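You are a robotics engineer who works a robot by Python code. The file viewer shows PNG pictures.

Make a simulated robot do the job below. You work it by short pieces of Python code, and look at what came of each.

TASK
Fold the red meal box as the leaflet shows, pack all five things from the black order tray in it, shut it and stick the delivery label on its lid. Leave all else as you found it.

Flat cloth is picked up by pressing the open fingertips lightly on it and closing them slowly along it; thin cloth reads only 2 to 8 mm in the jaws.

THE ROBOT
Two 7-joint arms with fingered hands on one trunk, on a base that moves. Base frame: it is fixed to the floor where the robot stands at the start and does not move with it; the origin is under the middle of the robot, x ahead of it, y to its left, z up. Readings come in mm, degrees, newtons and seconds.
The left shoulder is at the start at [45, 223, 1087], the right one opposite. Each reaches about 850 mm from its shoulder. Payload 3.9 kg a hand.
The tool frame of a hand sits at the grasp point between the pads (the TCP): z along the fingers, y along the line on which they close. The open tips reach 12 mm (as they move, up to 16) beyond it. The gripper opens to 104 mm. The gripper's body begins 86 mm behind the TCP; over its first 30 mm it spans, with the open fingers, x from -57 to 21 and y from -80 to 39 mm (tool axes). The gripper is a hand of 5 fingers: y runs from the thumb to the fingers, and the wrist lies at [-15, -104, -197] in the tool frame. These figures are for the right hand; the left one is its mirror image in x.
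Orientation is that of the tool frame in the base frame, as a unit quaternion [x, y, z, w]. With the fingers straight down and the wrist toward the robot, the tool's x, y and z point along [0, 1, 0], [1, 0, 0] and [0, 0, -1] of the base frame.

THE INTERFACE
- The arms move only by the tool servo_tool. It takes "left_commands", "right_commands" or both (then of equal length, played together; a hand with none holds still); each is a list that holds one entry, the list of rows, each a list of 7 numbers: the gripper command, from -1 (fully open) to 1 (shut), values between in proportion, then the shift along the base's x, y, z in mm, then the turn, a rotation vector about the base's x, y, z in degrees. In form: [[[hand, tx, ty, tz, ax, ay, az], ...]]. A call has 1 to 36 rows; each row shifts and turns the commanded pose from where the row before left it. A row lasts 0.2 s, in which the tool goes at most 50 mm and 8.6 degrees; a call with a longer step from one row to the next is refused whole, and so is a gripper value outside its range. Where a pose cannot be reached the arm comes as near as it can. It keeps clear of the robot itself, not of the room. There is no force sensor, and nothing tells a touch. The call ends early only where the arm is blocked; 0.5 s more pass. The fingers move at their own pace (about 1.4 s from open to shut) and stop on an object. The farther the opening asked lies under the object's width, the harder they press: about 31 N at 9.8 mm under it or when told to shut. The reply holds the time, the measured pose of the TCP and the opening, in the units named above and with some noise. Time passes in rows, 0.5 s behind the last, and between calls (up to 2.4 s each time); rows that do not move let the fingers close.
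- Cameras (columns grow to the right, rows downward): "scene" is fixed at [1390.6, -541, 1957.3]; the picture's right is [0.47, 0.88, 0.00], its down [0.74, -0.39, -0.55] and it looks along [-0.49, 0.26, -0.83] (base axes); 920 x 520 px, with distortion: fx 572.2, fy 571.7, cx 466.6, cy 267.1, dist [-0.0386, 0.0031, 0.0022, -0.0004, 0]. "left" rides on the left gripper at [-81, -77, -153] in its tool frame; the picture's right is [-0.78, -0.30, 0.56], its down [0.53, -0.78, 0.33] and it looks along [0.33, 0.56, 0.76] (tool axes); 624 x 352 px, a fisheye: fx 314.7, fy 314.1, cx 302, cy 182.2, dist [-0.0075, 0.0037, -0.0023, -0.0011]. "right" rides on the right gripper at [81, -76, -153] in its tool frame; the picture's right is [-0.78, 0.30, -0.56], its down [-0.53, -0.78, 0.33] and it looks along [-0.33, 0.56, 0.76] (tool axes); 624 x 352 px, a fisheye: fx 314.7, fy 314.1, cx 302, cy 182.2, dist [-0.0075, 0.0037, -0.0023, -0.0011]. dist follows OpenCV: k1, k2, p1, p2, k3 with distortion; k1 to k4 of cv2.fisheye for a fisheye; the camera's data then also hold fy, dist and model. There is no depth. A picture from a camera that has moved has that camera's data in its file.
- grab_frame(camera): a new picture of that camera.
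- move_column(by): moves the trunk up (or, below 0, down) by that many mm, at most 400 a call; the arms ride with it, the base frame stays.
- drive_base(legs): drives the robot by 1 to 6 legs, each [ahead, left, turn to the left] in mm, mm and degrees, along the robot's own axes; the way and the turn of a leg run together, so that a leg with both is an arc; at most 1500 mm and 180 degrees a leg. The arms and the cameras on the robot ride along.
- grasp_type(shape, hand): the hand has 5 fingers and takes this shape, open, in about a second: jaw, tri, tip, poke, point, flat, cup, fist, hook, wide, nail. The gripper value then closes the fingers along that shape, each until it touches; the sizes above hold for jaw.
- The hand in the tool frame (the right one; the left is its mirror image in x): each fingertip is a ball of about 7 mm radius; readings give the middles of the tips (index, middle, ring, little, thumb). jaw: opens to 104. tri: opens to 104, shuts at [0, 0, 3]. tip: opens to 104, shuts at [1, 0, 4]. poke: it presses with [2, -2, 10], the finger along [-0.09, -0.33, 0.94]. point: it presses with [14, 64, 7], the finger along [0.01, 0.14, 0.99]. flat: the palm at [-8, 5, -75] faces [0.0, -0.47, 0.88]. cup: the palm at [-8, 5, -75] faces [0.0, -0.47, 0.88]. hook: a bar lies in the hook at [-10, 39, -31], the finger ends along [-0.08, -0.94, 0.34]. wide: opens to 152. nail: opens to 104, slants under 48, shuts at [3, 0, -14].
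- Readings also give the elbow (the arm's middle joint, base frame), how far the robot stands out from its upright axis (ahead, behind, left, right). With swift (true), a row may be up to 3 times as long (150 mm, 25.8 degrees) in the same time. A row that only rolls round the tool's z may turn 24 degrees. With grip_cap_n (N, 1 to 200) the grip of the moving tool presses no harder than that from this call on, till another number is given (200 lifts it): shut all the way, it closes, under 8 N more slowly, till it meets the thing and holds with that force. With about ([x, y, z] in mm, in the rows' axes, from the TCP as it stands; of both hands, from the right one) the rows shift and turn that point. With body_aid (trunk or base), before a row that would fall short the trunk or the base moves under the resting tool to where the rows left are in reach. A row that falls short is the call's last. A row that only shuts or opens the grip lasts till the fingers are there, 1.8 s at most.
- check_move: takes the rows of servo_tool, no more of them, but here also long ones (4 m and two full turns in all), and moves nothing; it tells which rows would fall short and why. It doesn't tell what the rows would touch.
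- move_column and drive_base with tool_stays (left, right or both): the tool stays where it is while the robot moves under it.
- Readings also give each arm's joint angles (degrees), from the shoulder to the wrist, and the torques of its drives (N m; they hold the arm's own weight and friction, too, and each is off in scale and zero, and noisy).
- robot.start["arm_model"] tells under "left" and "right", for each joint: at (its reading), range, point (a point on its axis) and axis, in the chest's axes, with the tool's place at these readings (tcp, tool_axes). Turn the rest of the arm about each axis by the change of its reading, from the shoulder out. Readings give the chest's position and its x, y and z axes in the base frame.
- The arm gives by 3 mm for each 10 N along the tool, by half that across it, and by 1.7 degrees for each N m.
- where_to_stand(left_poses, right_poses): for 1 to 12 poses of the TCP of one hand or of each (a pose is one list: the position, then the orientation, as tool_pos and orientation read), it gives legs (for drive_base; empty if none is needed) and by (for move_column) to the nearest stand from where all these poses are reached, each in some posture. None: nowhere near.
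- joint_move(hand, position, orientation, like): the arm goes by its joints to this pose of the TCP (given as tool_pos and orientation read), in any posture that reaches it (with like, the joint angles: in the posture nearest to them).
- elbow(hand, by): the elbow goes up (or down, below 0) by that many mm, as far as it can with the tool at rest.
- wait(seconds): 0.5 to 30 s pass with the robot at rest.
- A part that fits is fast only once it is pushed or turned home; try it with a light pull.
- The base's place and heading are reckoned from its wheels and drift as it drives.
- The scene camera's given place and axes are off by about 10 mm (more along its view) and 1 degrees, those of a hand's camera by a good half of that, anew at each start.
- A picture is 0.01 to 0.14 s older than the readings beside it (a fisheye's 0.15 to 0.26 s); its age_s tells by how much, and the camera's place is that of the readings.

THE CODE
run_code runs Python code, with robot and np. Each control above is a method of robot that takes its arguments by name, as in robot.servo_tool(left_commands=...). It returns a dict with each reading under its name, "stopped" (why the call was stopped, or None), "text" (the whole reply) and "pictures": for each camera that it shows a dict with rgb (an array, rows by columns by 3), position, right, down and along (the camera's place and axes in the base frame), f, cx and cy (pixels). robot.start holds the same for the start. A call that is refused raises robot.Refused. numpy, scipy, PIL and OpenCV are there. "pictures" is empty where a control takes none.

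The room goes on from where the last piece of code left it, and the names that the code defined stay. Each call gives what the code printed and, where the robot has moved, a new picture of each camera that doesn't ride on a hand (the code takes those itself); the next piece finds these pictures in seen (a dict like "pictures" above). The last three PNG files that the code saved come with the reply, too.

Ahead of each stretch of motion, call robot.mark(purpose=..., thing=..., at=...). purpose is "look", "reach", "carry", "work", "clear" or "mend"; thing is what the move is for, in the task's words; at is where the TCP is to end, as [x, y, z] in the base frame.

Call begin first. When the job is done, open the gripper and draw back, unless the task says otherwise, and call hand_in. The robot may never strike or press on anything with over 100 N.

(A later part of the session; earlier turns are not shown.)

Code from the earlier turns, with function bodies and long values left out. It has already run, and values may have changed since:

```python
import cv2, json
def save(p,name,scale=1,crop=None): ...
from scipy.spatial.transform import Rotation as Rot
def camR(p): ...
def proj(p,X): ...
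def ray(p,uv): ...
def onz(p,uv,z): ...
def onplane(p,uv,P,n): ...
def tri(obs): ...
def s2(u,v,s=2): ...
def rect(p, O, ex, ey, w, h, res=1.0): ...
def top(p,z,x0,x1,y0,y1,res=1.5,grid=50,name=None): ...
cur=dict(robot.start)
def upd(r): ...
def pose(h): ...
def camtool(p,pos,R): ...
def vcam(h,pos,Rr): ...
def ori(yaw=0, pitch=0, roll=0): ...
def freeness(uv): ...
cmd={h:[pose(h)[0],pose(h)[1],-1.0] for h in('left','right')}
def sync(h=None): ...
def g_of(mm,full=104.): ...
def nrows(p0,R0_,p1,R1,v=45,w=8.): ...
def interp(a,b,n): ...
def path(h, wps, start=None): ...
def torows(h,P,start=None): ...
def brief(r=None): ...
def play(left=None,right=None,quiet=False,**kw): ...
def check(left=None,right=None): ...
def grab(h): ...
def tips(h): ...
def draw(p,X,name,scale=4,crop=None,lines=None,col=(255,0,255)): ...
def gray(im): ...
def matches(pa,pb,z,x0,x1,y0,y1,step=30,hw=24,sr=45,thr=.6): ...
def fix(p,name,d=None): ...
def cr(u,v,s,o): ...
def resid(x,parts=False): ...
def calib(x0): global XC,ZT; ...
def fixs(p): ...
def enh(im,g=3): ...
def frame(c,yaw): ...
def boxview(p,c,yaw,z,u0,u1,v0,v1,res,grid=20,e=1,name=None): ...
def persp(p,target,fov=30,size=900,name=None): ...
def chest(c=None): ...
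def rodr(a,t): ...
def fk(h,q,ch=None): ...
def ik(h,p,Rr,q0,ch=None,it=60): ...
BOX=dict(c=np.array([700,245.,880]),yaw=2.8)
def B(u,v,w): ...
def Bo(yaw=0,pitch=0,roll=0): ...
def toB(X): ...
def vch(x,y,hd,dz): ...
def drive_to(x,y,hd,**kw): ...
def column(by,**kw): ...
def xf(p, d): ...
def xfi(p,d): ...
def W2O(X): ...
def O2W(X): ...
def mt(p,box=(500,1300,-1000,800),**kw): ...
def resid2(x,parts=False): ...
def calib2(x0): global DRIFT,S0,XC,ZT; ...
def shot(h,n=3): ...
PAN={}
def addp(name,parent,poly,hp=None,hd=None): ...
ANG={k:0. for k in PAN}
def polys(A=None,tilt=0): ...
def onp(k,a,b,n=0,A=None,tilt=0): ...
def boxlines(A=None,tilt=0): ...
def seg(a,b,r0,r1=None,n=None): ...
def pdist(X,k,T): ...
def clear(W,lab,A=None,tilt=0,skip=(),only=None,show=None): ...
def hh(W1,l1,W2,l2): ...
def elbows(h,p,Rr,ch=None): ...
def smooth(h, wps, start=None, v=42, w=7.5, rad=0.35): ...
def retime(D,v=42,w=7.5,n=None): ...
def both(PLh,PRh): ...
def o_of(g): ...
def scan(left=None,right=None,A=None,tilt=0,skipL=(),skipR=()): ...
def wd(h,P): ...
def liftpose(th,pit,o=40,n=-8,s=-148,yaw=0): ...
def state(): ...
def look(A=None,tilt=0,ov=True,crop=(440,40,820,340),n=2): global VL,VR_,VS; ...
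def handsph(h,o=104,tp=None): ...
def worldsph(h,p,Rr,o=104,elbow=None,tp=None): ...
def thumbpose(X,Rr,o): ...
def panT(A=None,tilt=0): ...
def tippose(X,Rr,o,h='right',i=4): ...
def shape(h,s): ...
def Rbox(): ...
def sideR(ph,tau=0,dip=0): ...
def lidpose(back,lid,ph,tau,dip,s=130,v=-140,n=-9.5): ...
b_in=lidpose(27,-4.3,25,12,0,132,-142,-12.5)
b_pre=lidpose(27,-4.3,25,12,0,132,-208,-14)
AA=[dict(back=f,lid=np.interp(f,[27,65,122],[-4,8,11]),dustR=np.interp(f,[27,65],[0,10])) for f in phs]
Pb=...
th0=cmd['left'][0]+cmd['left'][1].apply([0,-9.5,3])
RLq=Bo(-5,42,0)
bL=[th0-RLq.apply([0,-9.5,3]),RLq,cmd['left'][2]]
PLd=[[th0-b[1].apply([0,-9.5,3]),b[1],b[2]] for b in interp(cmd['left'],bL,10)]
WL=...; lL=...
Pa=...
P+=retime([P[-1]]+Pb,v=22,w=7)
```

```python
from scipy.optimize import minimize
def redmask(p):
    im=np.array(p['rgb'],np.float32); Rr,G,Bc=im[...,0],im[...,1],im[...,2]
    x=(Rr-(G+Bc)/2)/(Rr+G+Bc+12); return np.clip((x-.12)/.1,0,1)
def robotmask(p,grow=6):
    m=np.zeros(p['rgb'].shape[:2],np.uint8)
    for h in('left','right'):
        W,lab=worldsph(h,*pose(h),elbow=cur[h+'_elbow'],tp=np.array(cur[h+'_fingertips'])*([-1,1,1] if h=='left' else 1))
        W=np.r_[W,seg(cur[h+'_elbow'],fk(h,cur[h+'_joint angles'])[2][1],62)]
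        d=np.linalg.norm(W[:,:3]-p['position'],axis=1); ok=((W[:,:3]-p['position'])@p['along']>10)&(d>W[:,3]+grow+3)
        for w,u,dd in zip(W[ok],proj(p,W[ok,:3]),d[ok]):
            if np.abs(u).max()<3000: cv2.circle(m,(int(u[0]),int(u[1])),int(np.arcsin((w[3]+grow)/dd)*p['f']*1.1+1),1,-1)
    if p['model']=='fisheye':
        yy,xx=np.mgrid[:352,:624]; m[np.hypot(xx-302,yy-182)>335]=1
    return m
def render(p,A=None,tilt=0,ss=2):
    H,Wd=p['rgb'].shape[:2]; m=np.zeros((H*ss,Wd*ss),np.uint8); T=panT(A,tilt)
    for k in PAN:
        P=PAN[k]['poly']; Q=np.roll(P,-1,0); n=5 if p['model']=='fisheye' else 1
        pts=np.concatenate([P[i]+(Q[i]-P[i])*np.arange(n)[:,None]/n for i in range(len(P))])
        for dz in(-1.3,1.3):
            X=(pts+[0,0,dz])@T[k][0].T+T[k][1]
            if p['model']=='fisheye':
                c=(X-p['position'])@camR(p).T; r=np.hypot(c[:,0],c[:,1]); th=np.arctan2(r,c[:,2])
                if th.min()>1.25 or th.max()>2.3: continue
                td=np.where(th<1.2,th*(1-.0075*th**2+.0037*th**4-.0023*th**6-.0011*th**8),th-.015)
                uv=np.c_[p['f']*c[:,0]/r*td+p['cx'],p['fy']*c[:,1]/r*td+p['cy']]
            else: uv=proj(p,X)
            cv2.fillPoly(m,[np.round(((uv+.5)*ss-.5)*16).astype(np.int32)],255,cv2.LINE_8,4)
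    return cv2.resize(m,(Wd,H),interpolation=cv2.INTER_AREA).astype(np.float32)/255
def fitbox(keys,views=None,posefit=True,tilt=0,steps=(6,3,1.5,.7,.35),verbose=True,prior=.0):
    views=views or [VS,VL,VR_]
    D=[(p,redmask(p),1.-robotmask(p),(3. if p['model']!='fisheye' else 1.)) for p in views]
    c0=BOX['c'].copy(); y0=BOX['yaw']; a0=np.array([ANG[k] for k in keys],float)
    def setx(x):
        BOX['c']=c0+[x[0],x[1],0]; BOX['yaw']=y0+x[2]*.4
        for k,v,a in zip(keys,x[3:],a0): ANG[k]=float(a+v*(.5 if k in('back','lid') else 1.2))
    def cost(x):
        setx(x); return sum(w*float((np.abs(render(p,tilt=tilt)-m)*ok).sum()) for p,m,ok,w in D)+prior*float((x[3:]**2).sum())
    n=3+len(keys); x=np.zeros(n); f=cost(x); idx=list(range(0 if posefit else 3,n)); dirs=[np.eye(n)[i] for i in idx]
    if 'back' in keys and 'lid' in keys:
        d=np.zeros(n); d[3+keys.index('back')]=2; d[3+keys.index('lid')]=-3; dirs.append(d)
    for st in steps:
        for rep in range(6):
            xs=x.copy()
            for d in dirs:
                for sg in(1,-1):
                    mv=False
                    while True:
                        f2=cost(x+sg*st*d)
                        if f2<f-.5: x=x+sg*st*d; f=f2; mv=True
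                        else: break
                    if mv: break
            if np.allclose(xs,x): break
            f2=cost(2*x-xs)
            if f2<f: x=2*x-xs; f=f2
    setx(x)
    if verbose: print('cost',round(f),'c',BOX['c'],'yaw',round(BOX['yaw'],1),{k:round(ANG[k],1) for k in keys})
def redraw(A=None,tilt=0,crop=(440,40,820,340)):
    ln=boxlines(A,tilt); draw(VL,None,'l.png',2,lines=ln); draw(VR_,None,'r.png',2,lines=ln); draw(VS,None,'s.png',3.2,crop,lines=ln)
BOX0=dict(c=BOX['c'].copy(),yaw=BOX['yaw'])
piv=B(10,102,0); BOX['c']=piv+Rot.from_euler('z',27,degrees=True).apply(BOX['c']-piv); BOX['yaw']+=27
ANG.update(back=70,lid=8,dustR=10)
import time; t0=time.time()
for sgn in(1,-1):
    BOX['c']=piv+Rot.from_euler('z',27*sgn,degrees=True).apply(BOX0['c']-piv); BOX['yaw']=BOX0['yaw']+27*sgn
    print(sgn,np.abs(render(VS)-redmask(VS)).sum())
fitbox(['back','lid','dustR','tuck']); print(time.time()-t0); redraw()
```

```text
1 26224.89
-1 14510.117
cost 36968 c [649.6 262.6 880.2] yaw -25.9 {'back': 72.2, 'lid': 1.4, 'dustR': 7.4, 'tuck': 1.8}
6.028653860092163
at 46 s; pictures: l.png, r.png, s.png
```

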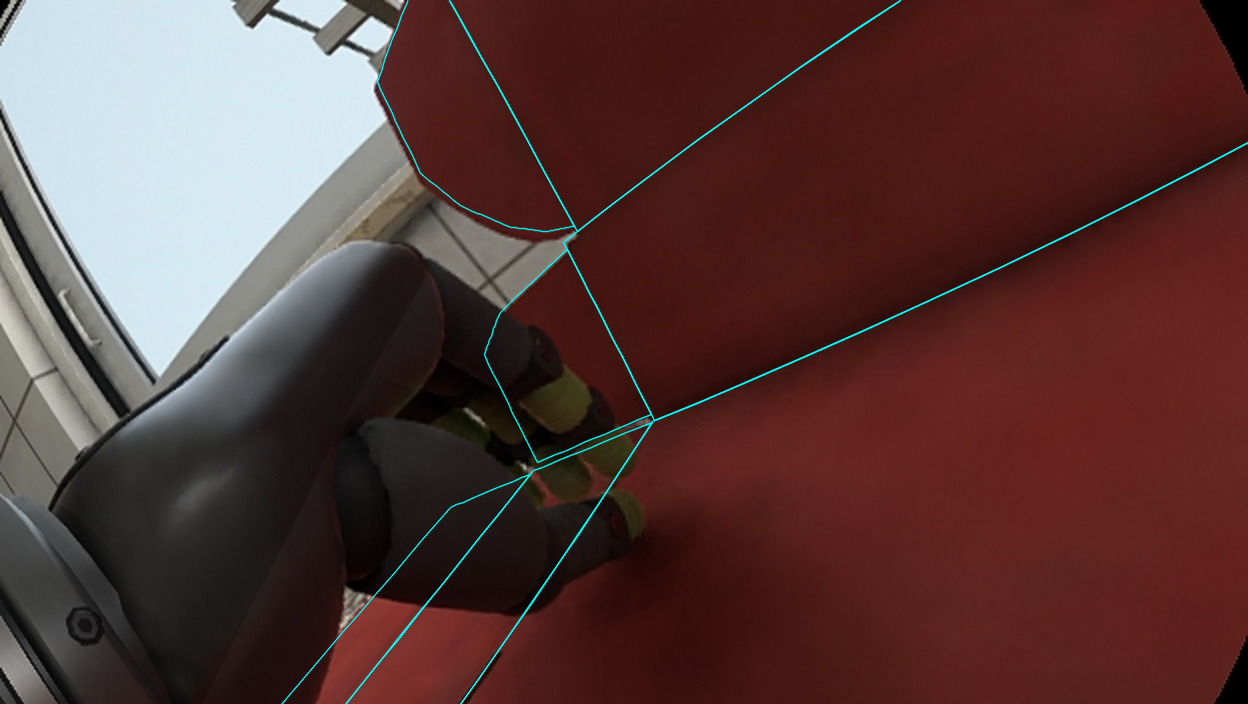

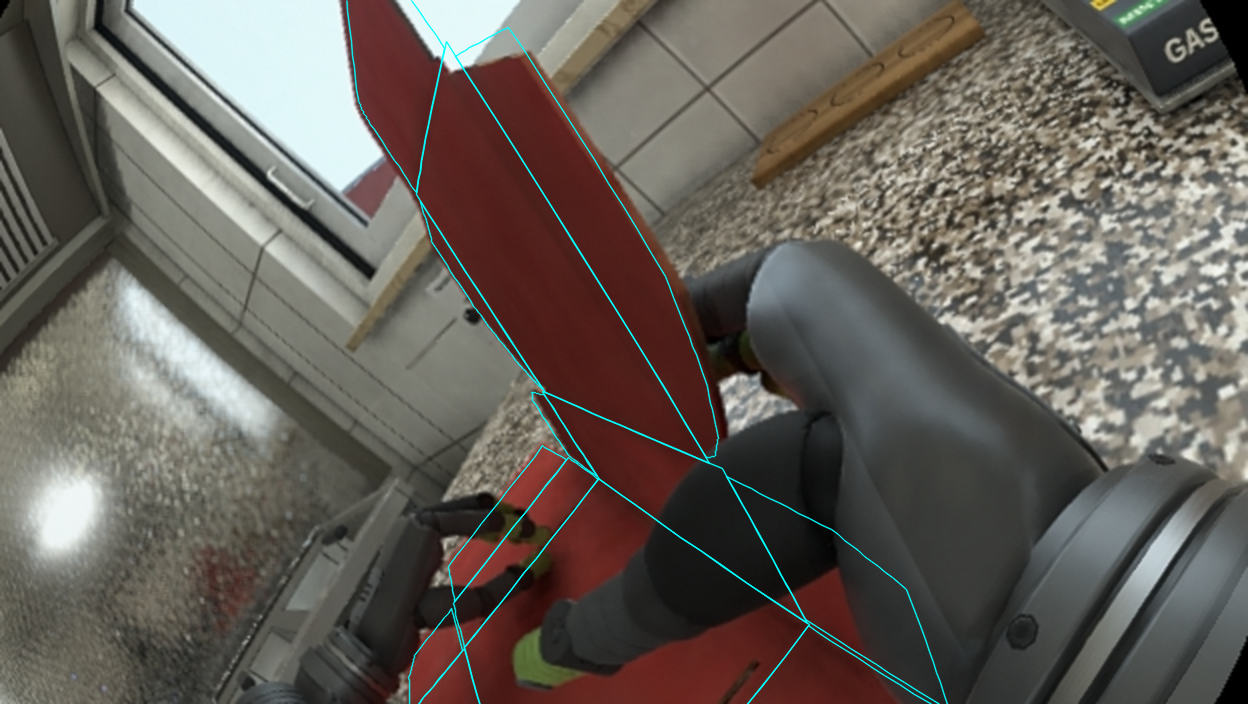

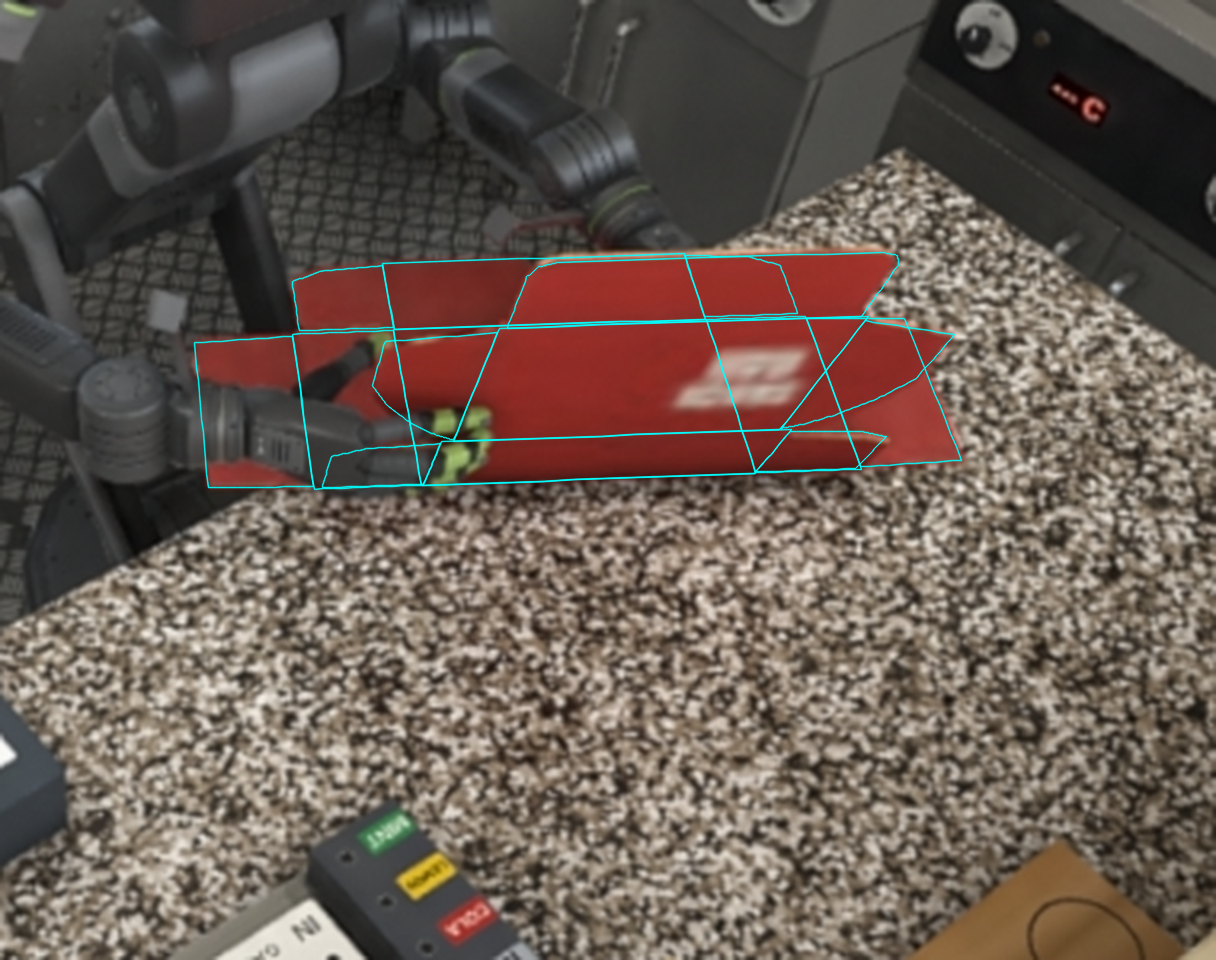

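```python
state()
T=panT(); print('tips in lid frame',((tips('right')-T['lid'][1])@T['lid'][0]).round(1).tolist())
def lidpose2(back,lid,ph,tau,o,s=130,v=-135,n=-9.):
    Rr=sideR(ph,tau,0); return [tippose(onp('lid',86.5+s,v,n,dict(back=back,lid=lid)),Rr,o,'right',1),Rr,g_of(o)]
K=[lidpose2(66,0,74,2,96,122,-126,-11),lidpose2(56,-1,58,6,60,128,-132,-10),lidpose2(48,-2,46,8,6,132,-136,-10)]
K[0][1]=interp(cmd['right'],K[1],2)[0][1]; K[0][0]=tippose(onp('lid',86.5+118,-122,-13,dict(back=66,lid=0)),K[0][1],96,'right',1)
Pr=retime([cmd['right']]+K,v=20,w=6.5)
for b in Pr:
    W,lab=worldsph('right',b[0],b[1],o_of(b[2])); f=40
    while clear(W,lab,dict(back=f,lid=0,dustR=3),only=['lid','dustR','back'],skip=['thumb','tip4','palm','cam','wrist'])[0]<0 and f<90: f+=1
    # lowest angle with the fingers behind
    fs=[f for f in range(35,90) if clear(W,lab,dict(back=f,lid=0,dustR=3),only=['lid','dustR','back','beR'])[0]>-1.5]
    print(toB(b[0]).round(),round(o_of(b[2])),fs[:1],fs[-1:],round((W[:,2]-W[:,3]).min()-880))
print(wd('right',Pr),check(right=Pr).split('\n')[0])
```

```text
left tcpB [ 18.3 100.1  20.2] elbowB [-462.6  -43.4   17.3] tipsB [[29.0, 98.6, 22.6], [22.1, 114.1, 24.1], [13.6, 127.5, 25.8], [1.0, 138.7, 37.9], [13.6, 98.3, 11.9]] tau [1.39, -2.96, -0.66, 3.2, 0.32, -0.35, -0.1]
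right tcpB [  86.7 -140.1  116.1] elbowB [-138.1 -559.3   76.5] tipsB [[131.9, -110.6, 128.9], [137.5, -108.0, 112.9], [141.0, -110.2, 97.2], [150.9, -128.9, 81.3], [34.7, -166.1, 109.0]] tau [4.32, 4.21, 3.3, 5.22, 0.54, -0.41, -0.25]
tips in lid frame [[221.6, -110.6, -5.5], [207.8, -108.0, -15.5], [193.8, -110.2, -23.3], [181.3, -128.9, -37.2], [175.0, -166.1, 82.0]]
[  89. -141.  119.] 102 [35] [89] 58
[  92. -141.  121.] 100 [35] [89] 59
[  95. -140.  123.] 98 [35] [89] 57
[  97. -139.  126.] 96 [35] [89] 57
[ 107. -139.  127.] 88 [35] [89] 55
[ 117. -138.  128.] 80 [35] [89] 53
[ 128. -138.  129.] 71 [35] [86] 53
[ 138. -137.  130.] 62 [35] [80] 53
[ 149. -138.  125.] 49 [53] [89] 49
[ 161. -139.  119.] 35 [51] [89] 44
[ 172. -140.  112.] 20 [48] [89] 40
[ 183. -141.  106.] 6 [46] [89] 36
[401, 388, 375, 362, 354, 348, 343, 338, 344, 355, 366, 377] every row is in reach
at 46 s; pictures: scene
```

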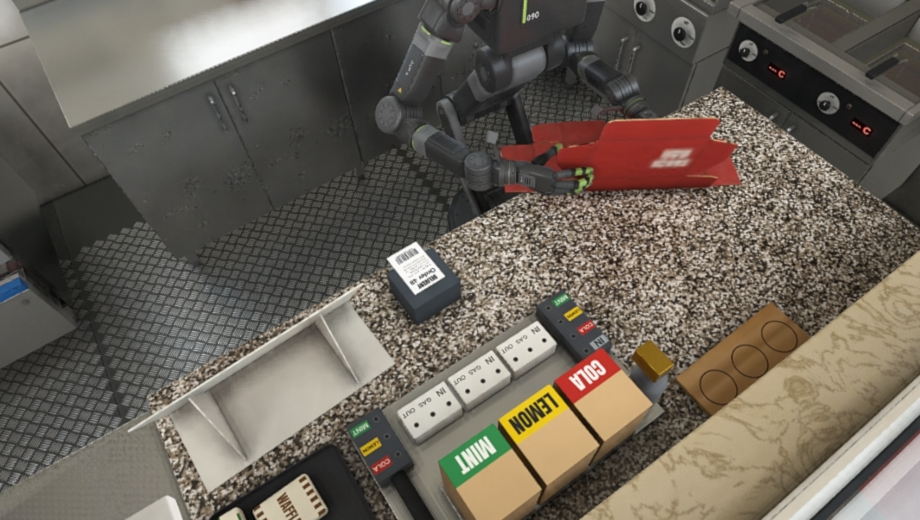

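```python
piv=tips('left')[4].copy()
def rotz(b,c,deg):
    Rz=Rot.from_euler('z',deg,degrees=True); return [Rz.apply(b[0]-c)+c,Rz*b[1],b[2]]
Pr2=Pr+[Pr[-1]]+[rotz(Pr[-1],piv,a) for a in np.linspace(0,32,8)[1:]]
bl=cmd['left']; PLe=[bl]*(len(Pr)-2)+[[bl[0]+[0,0,4.2],bl[1],bl[2]]]
print(wd('right',Pr2),check(left=PLe,right=Pr2).split('\n')[0])
robot.mark(purpose='mend',thing='red meal box: turn the blank back square',at=Pr2[-1][0].tolist())
r=play(left=PLe,right=Pr2)
BOX['c']=rotz([BOX['c'],Rot.identity(),0],piv,31)[0]; BOX['yaw']+=31; ANG.update(back=47,lid=-2,dustR=2,tuck=0)
look(); fitbox(['back','lid','dustR']); state(); redraw()
```

```text
[401, 388, 375, 362, 354, 348, 343, 338, 344, 355, 366, 377, 377, 407, 438, 469, 501, 532, 563, 593] every row is in reach
left [712.  344.6 899.7] err [0.2 1.1 2.1] ang [-0.  -0.1 -0.2] open 1.4 jaw q [-7.7, -2.3, -17.3, 116.1, -24.4, -31.3, 18.8]
right [901.  128.6 986.9] err [2.  3.9 0.9] ang [-0.2  0.  -0.1] open 14.3 jaw q [63.4, 32.8, -70.3, 48.3, 143.8, -45.7, 43.5]
t 50.4 base [243.6, 230.8, 2.7] trunk [-339.0, 53.0] chest [216.4, 228.7, 1225.4]
cost 43118 c [706.  244.5 880.2] yaw -9.3 {'back': 59.7, 'lid': -30.1, 'dustR': 8.4}
left tcpB [-10.3  99.8  19.5] elbowB [-515.1  106.3   18.5] tipsB [[-0.4, 95.4, 21.8], [-2.5, 112.1, 23.4], [-6.9, 127.4, 25.0], [-15.6, 141.7, 37.1], [-15.4, 99.5, 11.3]] tau [2.06, -3.26, -0.7, 5.83, 0.18, 0.47, -0.03]
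right tcpB [211.1 -82.8 106.7] elbowB [-114.6 -406.   220.2] tipsB [[224.7, -76.6, 100.9], [212.8, -78.5, 90.7], [202.3, -81.2, 77.0], [194.8, -92.8, 62.9], [214.6, -84.1, 107.3]] tau [16.13, 0.91, 4.95, 1.2, 0.77, -0.02, -0.16]
at 50 s; pictures: scene, l.png, r.png, s.png
```

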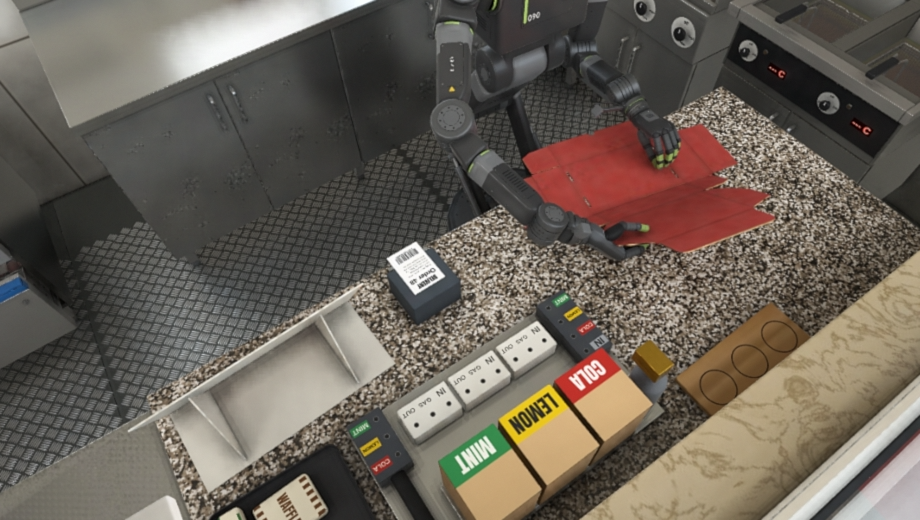

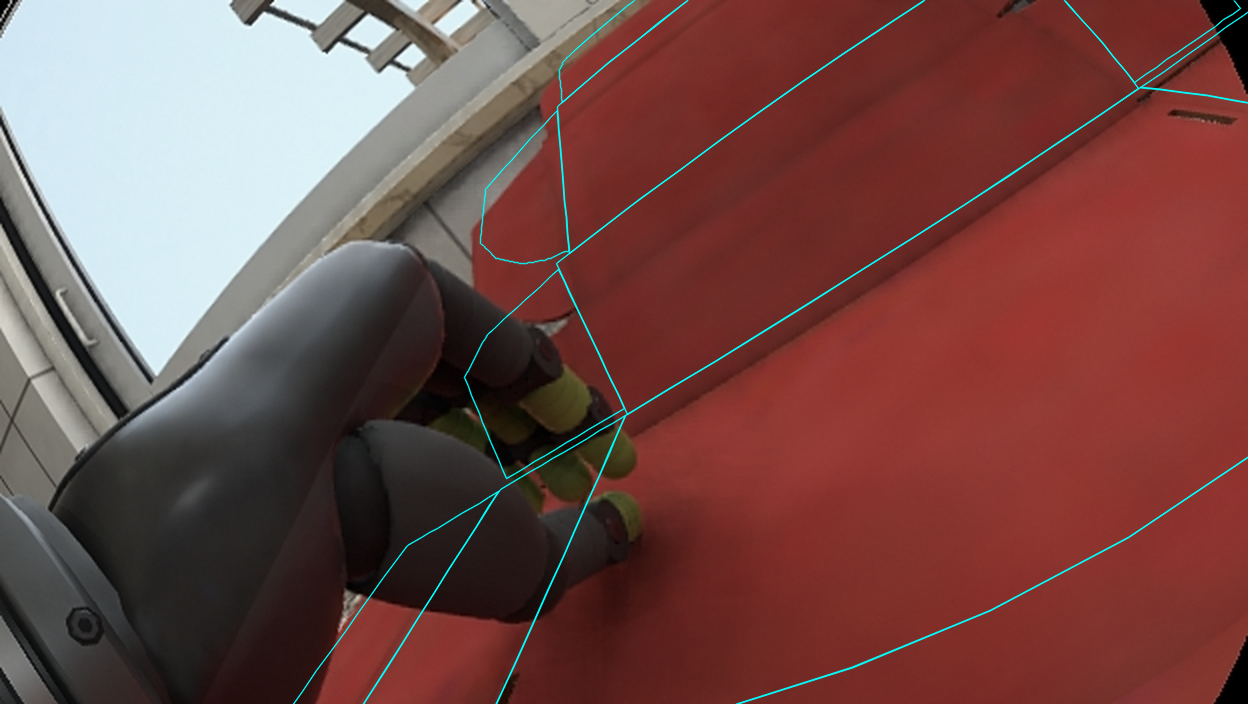

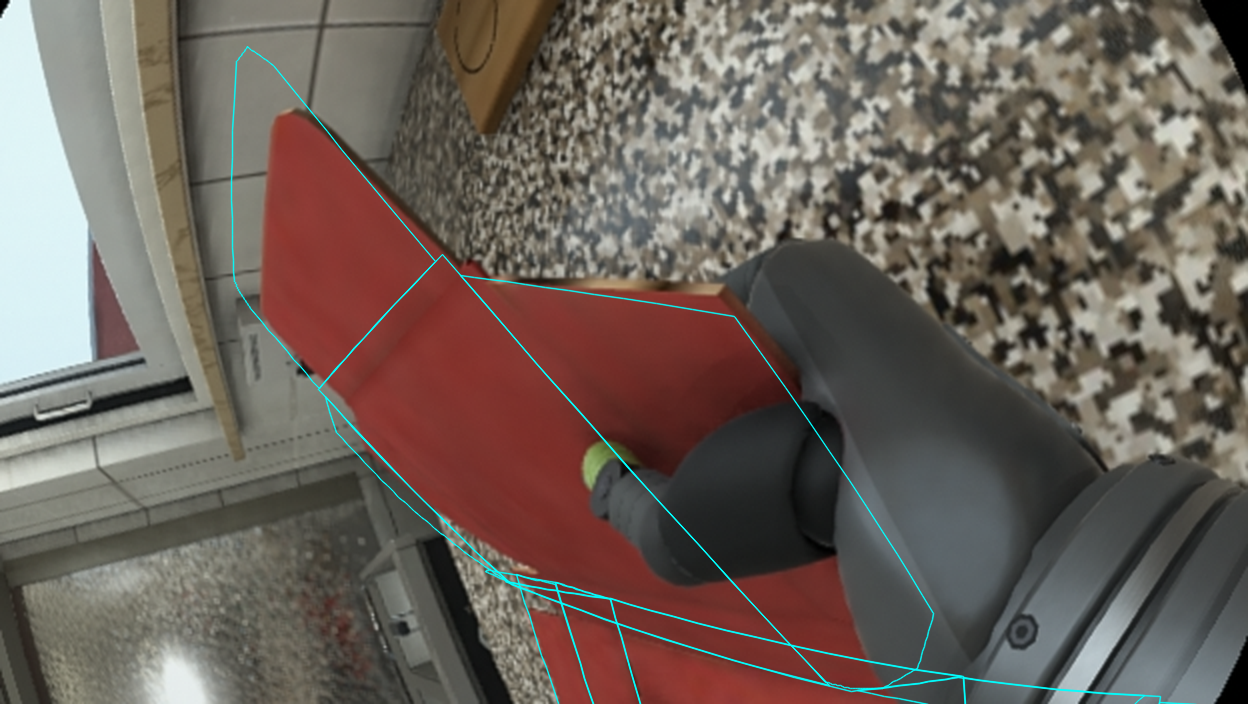

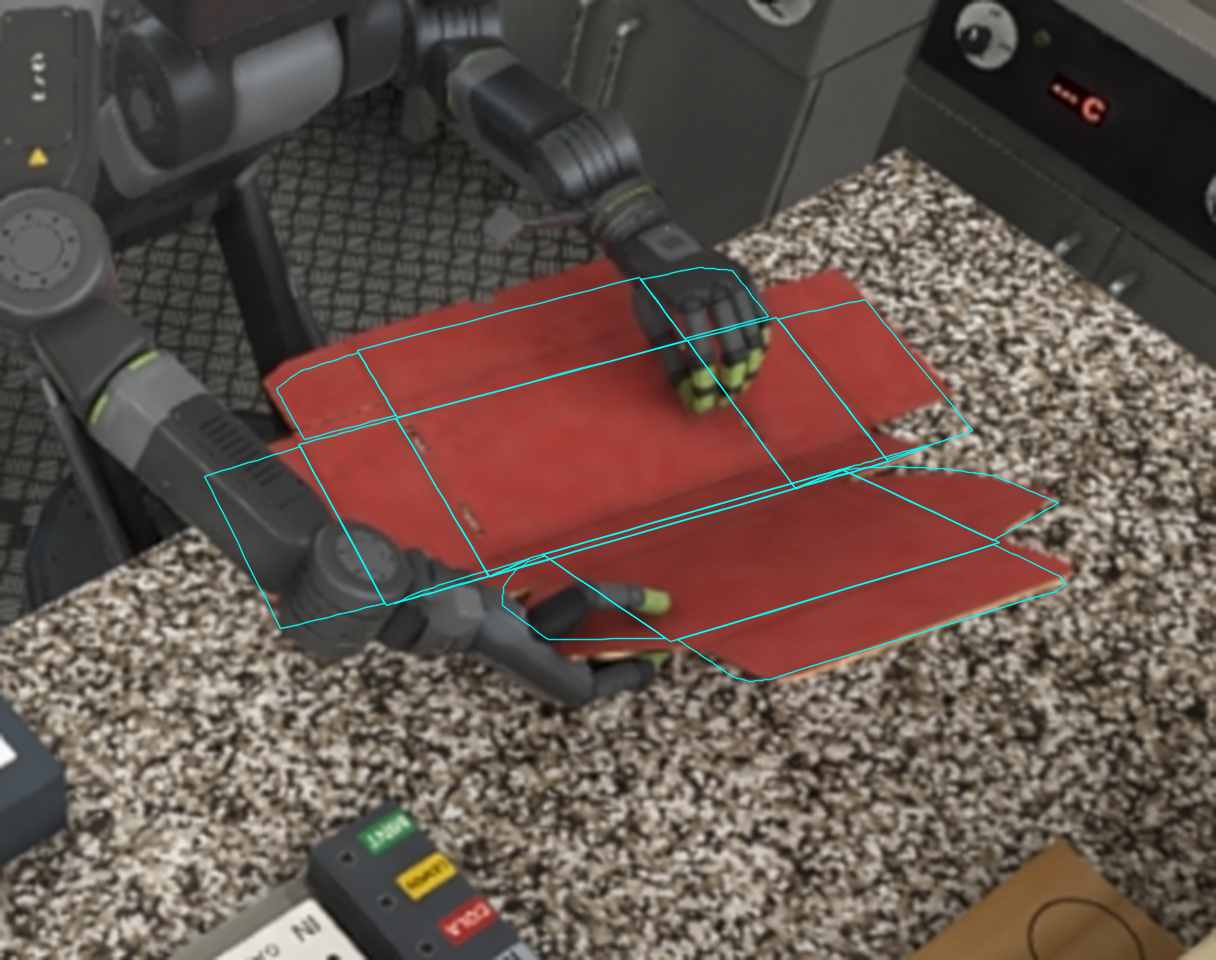

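```python
def setpiv(yaw,pv=None,loc=(13,99)):
    pv=tips('left')[4] if pv is None else pv
    BOX['yaw']=yaw; C,U,V=frame([0,0,0],yaw); BOX['c']=np.r_[(pv-U*loc[0]-V*loc[1])[:2],880.2]
setpiv(-7); ANG.update(back=40,lid=-4,dustR=-5,tuck=0)
fitbox(['back','lid','dustR'],steps=(2,1,.5)); state(); redraw(); print(cur['right_fingertips'])
```

```text
cost 35156 c [682.5 250.4 880.2] yaw -6.6 {'back': 34.2, 'lid': 0.0, 'dustR': 10.6}
left tcpB [18.5 96.9 19.5] elbowB [-485.4  127.2   18.5] tipsB [[28.2, 92.1, 21.8], [26.8, 108.9, 23.4], [23.2, 124.4, 25.0], [15.2, 139.1, 37.1], [13.4, 96.9, 11.3]] tau [2.06, -3.26, -0.7, 5.83, 0.18, 0.47, -0.03]
right tcpB [231.1 -95.9 106.7] elbowB [-109.5 -403.4  220.2] tipsB [[244.9, -90.3, 100.9], [233.0, -91.7, 90.7], [222.3, -93.9, 77.0], [214.3, -105.1, 62.9], [234.5, -97.4, 107.3]] tau [16.13, 0.91, 4.95, 1.2, 0.77, -0.02, -0.16]
[[5.7, 14.6, 3.3], [-10.0, 13.1, 2.4], [-27.3, 14.8, 0.2], [-43.1, 17.2, -11.3], [2.8, 1.7, -1.8]]
at 50 s; pictures: l.png, r.png, s.png
```

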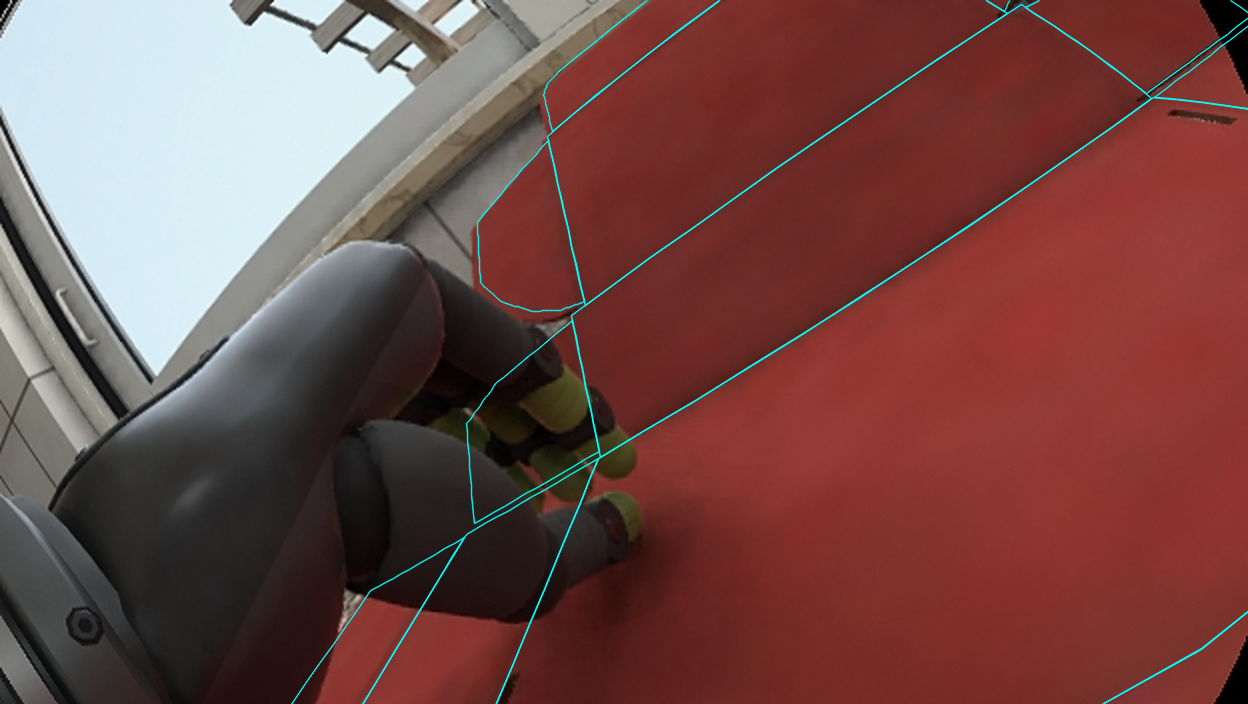

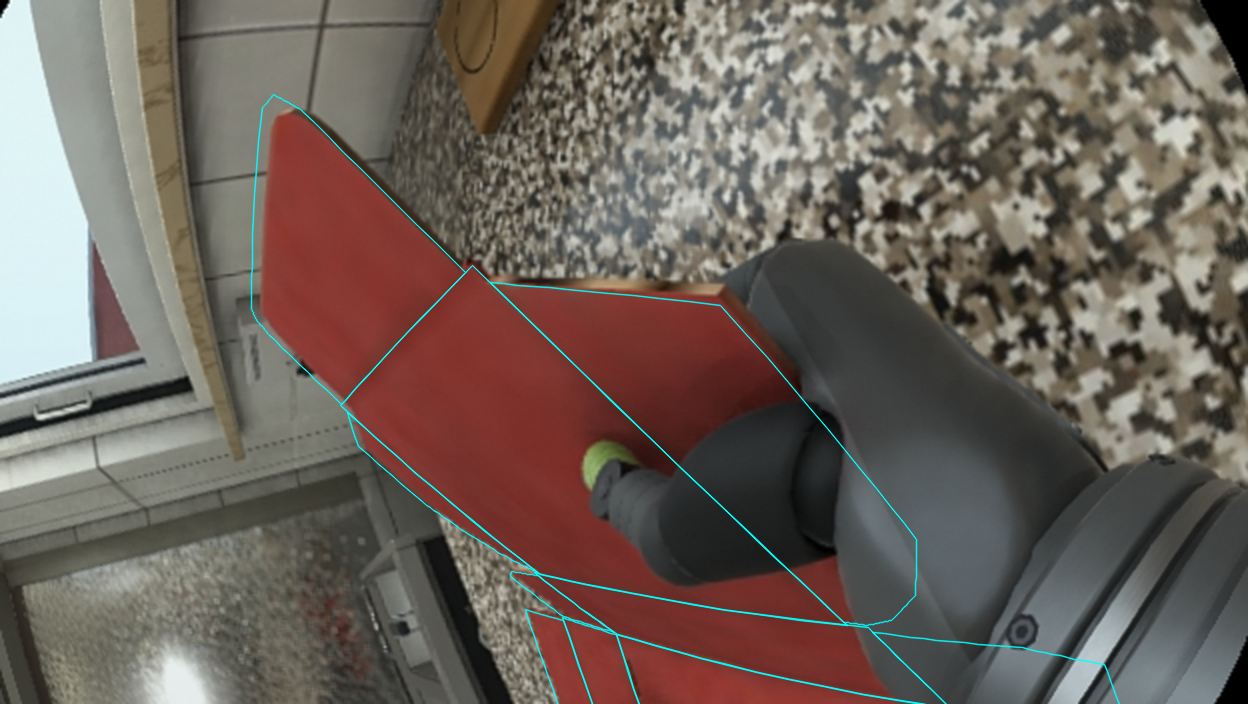

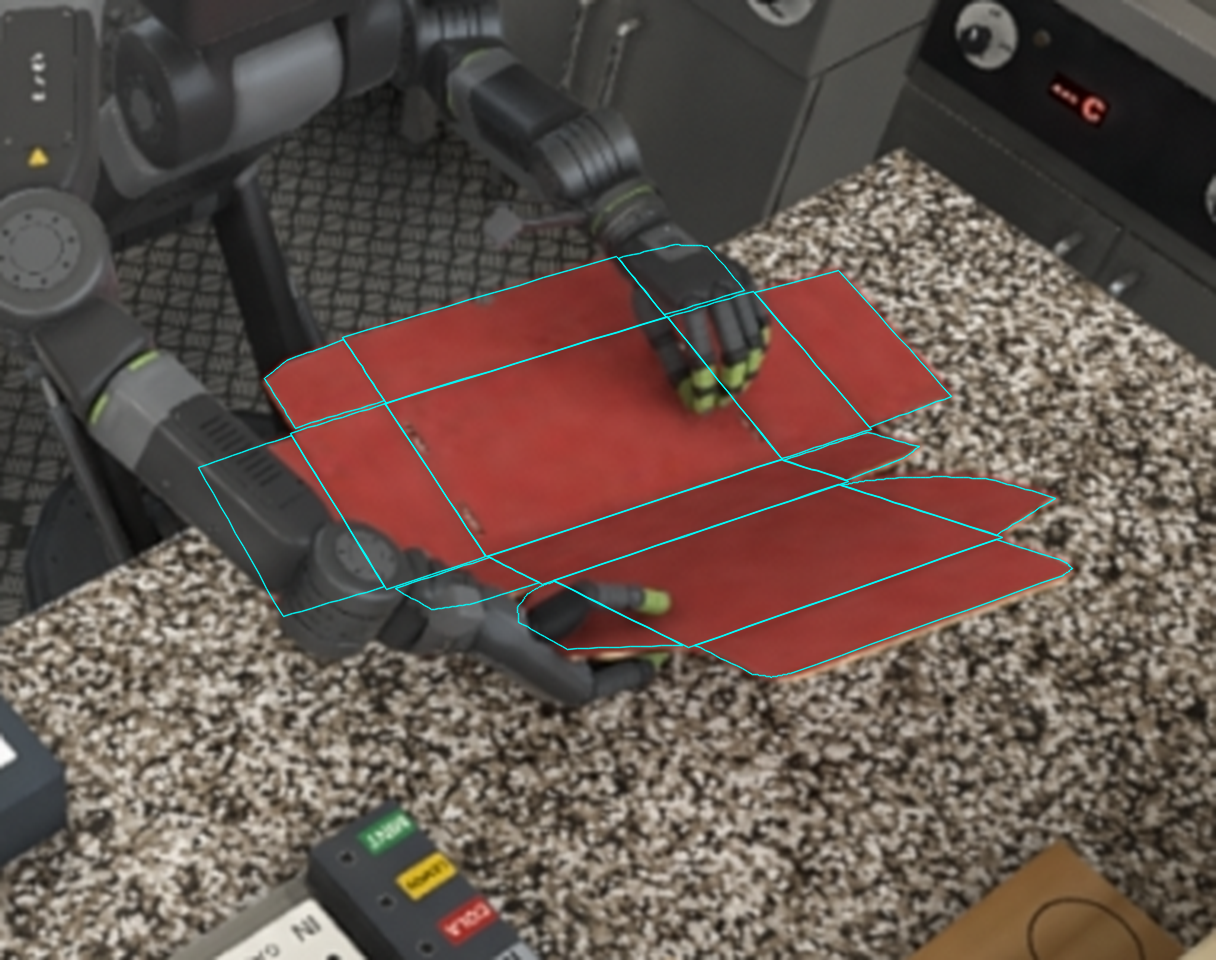

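```python
ANG.update(dustR=3,lid=-2,back=35)
k1=lidpose2(35,-2,38,14,50,165,-118,-13); k2=lidpose2(35,-2,34,12,104,134,-141,-12)
P1=retime([cmd['right'],k1,k2],v=25,w=6)
for b in P1:
    W,lab=worldsph('right',b[0],b[1],o_of(b[2])); print(toB(b[0]).round(),clear(W,lab,show=3))
RLq=Bo(-18,42,0); pl_=tippose(B(8,-45,11.7-8),RLq,3,'left')
PLf=smooth('left',[dict(p=cmd['left'][0]+[0,0,20],r=10),dict(p=pl_+[0,0,28],R=RLq,r=14),dict(p=pl_+[0,0,9])],v=32); PLf+=path('left',[dict(p=pl_,n=2)],start=PLf[-1])
phs=np.linspace(35,126,16); AA=[dict(back=f,lid=np.interp(f,[35,65,126],[-2,2,5]),dustR=np.interp(f,[35,65],[0,7])) for f in phs]
Pb=[lidpose2(a['back'],a['lid'],np.interp(a['back'],[35,60,126],[34,60,98]),np.interp(a['back'],[35,60,126],[12,10,-2]),104,130,-140,np.interp(a['back'],[35,65,126],[-8.5,-6.5,-10])) for a in AA]
WL,lL=worldsph('left',pl_+[0,0,8],RLq,3)
for a,b in list(zip(AA,Pb))[7:]:
    W,lab=worldsph('right',b[0],b[1],104)
    print(round(a['back']),toB(b[0]).round(),clear(W,lab,a,show=2),'low',round((toB(W[:,:3])[:,2]-W[:,3]).min()),clear(WL,lL,a,skip=['base','sideL','inL']),hh(WL,lL,W,lab))
print(len(P1),len(PLf),wd('left',PLf),wd('right',Pb))
print(check(left=[cmd['left']]*2+PLf,right=P1+[P1[-1]]*6+Pb).split('\n')[0])
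```

```text
[ 226. -107.  108.] [(-3.9, 'tip0', 'lid'), (-3.0, 'palm', 'dustR'), (-1.0, 'tip1', 'lid')]
[ 223. -115.  111.] [(-0.8, 'tip0', 'lid'), (0.2, 'palm', 'dustR'), (1.5, 'tip1', 'lid')]
[ 220. -122.  113.] [(2.4, 'tip0', 'lid'), (2.5, 'palm', 'dustR'), (3.1, 'tip0', 'dustR')]
[ 212. -128.  115.] [(3.8, 'tip0', 'dustR'), (4.1, 'f0', 'dustR'), (4.1, 'tip0', 'lid')]
[ 201. -135.  117.] [(3.1, 'f0', 'dustR'), (4.1, 'tip0', 'dustR'), (4.8, 'tip1', 'dustR')]
[ 190. -141.  119.] [(4.5, 'tip0', 'dustR'), (4.8, 'f0', 'dustR'), (4.9, 'tip1', 'dustR')]
[ 179. -147.  121.] [(4.7, 'f0', 'dustR'), (4.9, 'tip0', 'dustR'), (4.9, 'tip1', 'dustR')]
77 [  68. -145.  158.] [(-0.6, 'f2', 'dustR'), (-0.5, 'tip2', 'dustR')] low 81 (30.4, 'thumb', 'front') (111.6, 'palm', 'tip4')
84 [  53. -145.  157.] [(-1.1, 'f2', 'dustR'), (-1.0, 'tip2', 'dustR')] low 84 (30.4, 'thumb', 'front') (105.7, 'palm', 'tip4')
90 [  38. -145.  155.] [(-1.5, 'f2', 'dustR'), (-1.5, 'tip2', 'dustR')] low 86 (30.4, 'thumb', 'front') (101.0, 'palm', 'tip4')
96 [  22. -145.  152.] [(-1.9, 'f2', 'dustR'), (-1.9, 'tip2', 'dustR')] low 85 (30.4, 'thumb', 'front') (97.6, 'palm', 'tip4')
102 [   8. -144.  147.] [(-2.3, 'f2', 'dustR'), (-2.3, 'tip2', 'dustR')] low 82 (30.4, 'thumb', 'front') (92.9, 'f0', 'tip2')
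108 [  -7. -144.  141.] [(-2.7, 'f2', 'dustR'), (-2.7, 'tip2', 'dustR')] low 79 (26.4, 'f2', 'lid') (87.0, 'f0', 'tip2')
114 [ -20. -144.  133.] [(-3.1, 'tip2', 'dustR'), (-3.0, 'f2', 'dustR')] low 74 (16.5, 'f2', 'lid') (82.1, 'f0', 'tip2')
120 [ -33. -144.  124.] [(-3.4, 'tip2', 'dustR'), (-3.3, 'f2', 'dustR')] low 62 (6.4, 'f2', 'lid') (78.3, 'f0', 'tip2')
126 [ -46. -144.  113.] [(-3.7, 'tip2', 'dustR'), (-3.5, 'f2', 'dustR')] low 49 (-3.9, 'f2', 'lid') (72.1, 'cam', 'tip4')
7 8 [359, 361, 364, 369, 375, 390, 393, 396] [488, 472, 456, 442, 429, 417, 405, 395, 384, 375, 367, 360, 355, 352, 351, 353]
every row is in reach
at 50 s; pictures: scene
```

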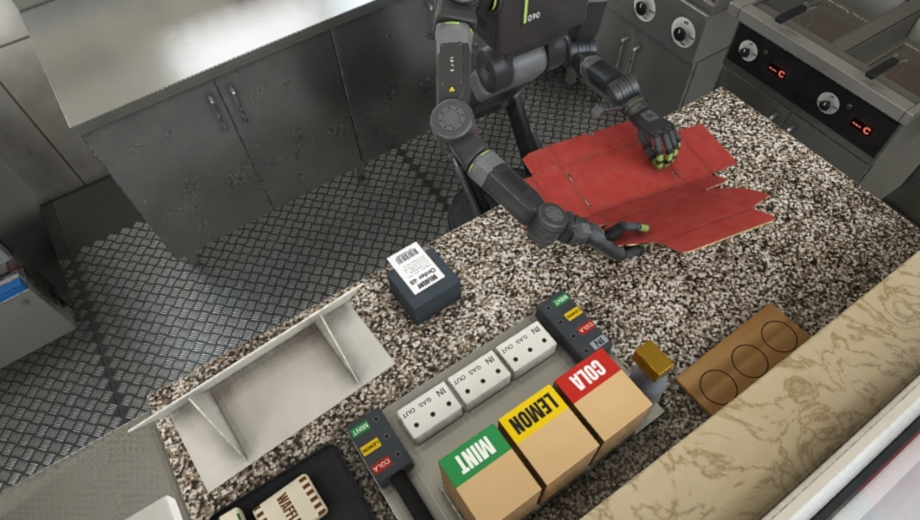

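```python
pl_=tippose(B(0,-70,11.7-8),RLq,3,'left')
PLf=smooth('left',[dict(p=cmd['left'][0]+[0,0,20],r=10),dict(p=pl_+[0,0,28],R=RLq,r=14),dict(p=pl_+[0,0,9])],v=36); PLf+=path('left',[dict(p=pl_,n=2)],start=PLf[-1])
robot.mark(purpose='mend',thing='red meal box: hold the base in line with the push',at=pl_.tolist())
r=play(left=[cmd['left']]*5+PLf,right=P1); ANG.update(dustR=0); look(); fitbox(['back','lid'],steps=(2,1,.5)); state(); redraw()
```

```text
left [678.2 179.3 897.6] err [-0.8  0.5  5.1] ang [-0.2 -0.2 -0. ] open 2.7 jaw q [5.5, 8.0, -45.1, 110.2, -27.3, -34.8, 35.6]
right [ 844.8   83.8 1001.6] err [1.4 0.2 0.1] ang [ 0.   0.2 -0.2] open 103.9 jaw q [65.3, 54.6, -82.6, 84.8, 134.4, -19.8, 79.2]
t 54.4 base [243.6, 230.7, 2.7] trunk [-339.0, 53.0] chest [214.0, 227.5, 1224.0]
cost 41780 c [671.  254.4 880.2] yaw -10.2 {'back': 34.8, 'lid': 2.5}
left tcpB [ 20.4 -72.7  17.4] elbowB [-421.2  161.1   18.5] tipsB [[28.0, -80.4, 19.7], [32.1, -64.0, 21.3], [33.7, -48.2, 22.9], [30.8, -31.6, 35.0], [17.2, -71.6, 11.9]] tau [3.2, -3.25, 0.78, 4.12, 0.08, -0.06, -0.06]
right tcpB [ 201.3 -137.1  121.4] elbowB [-115.7 -523.1  259.4] tipsB [[240.5, -133.1, 75.9], [226.1, -129.3, 66.6], [211.9, -130.4, 57.0], [195.4, -147.1, 49.2], [168.5, -137.2, 171.3]] tau [13.03, 2.0, 6.73, 0.87, 0.25, 0.36, -0.22]
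at 54 s; pictures: scene, l.png, r.png, s.png
```

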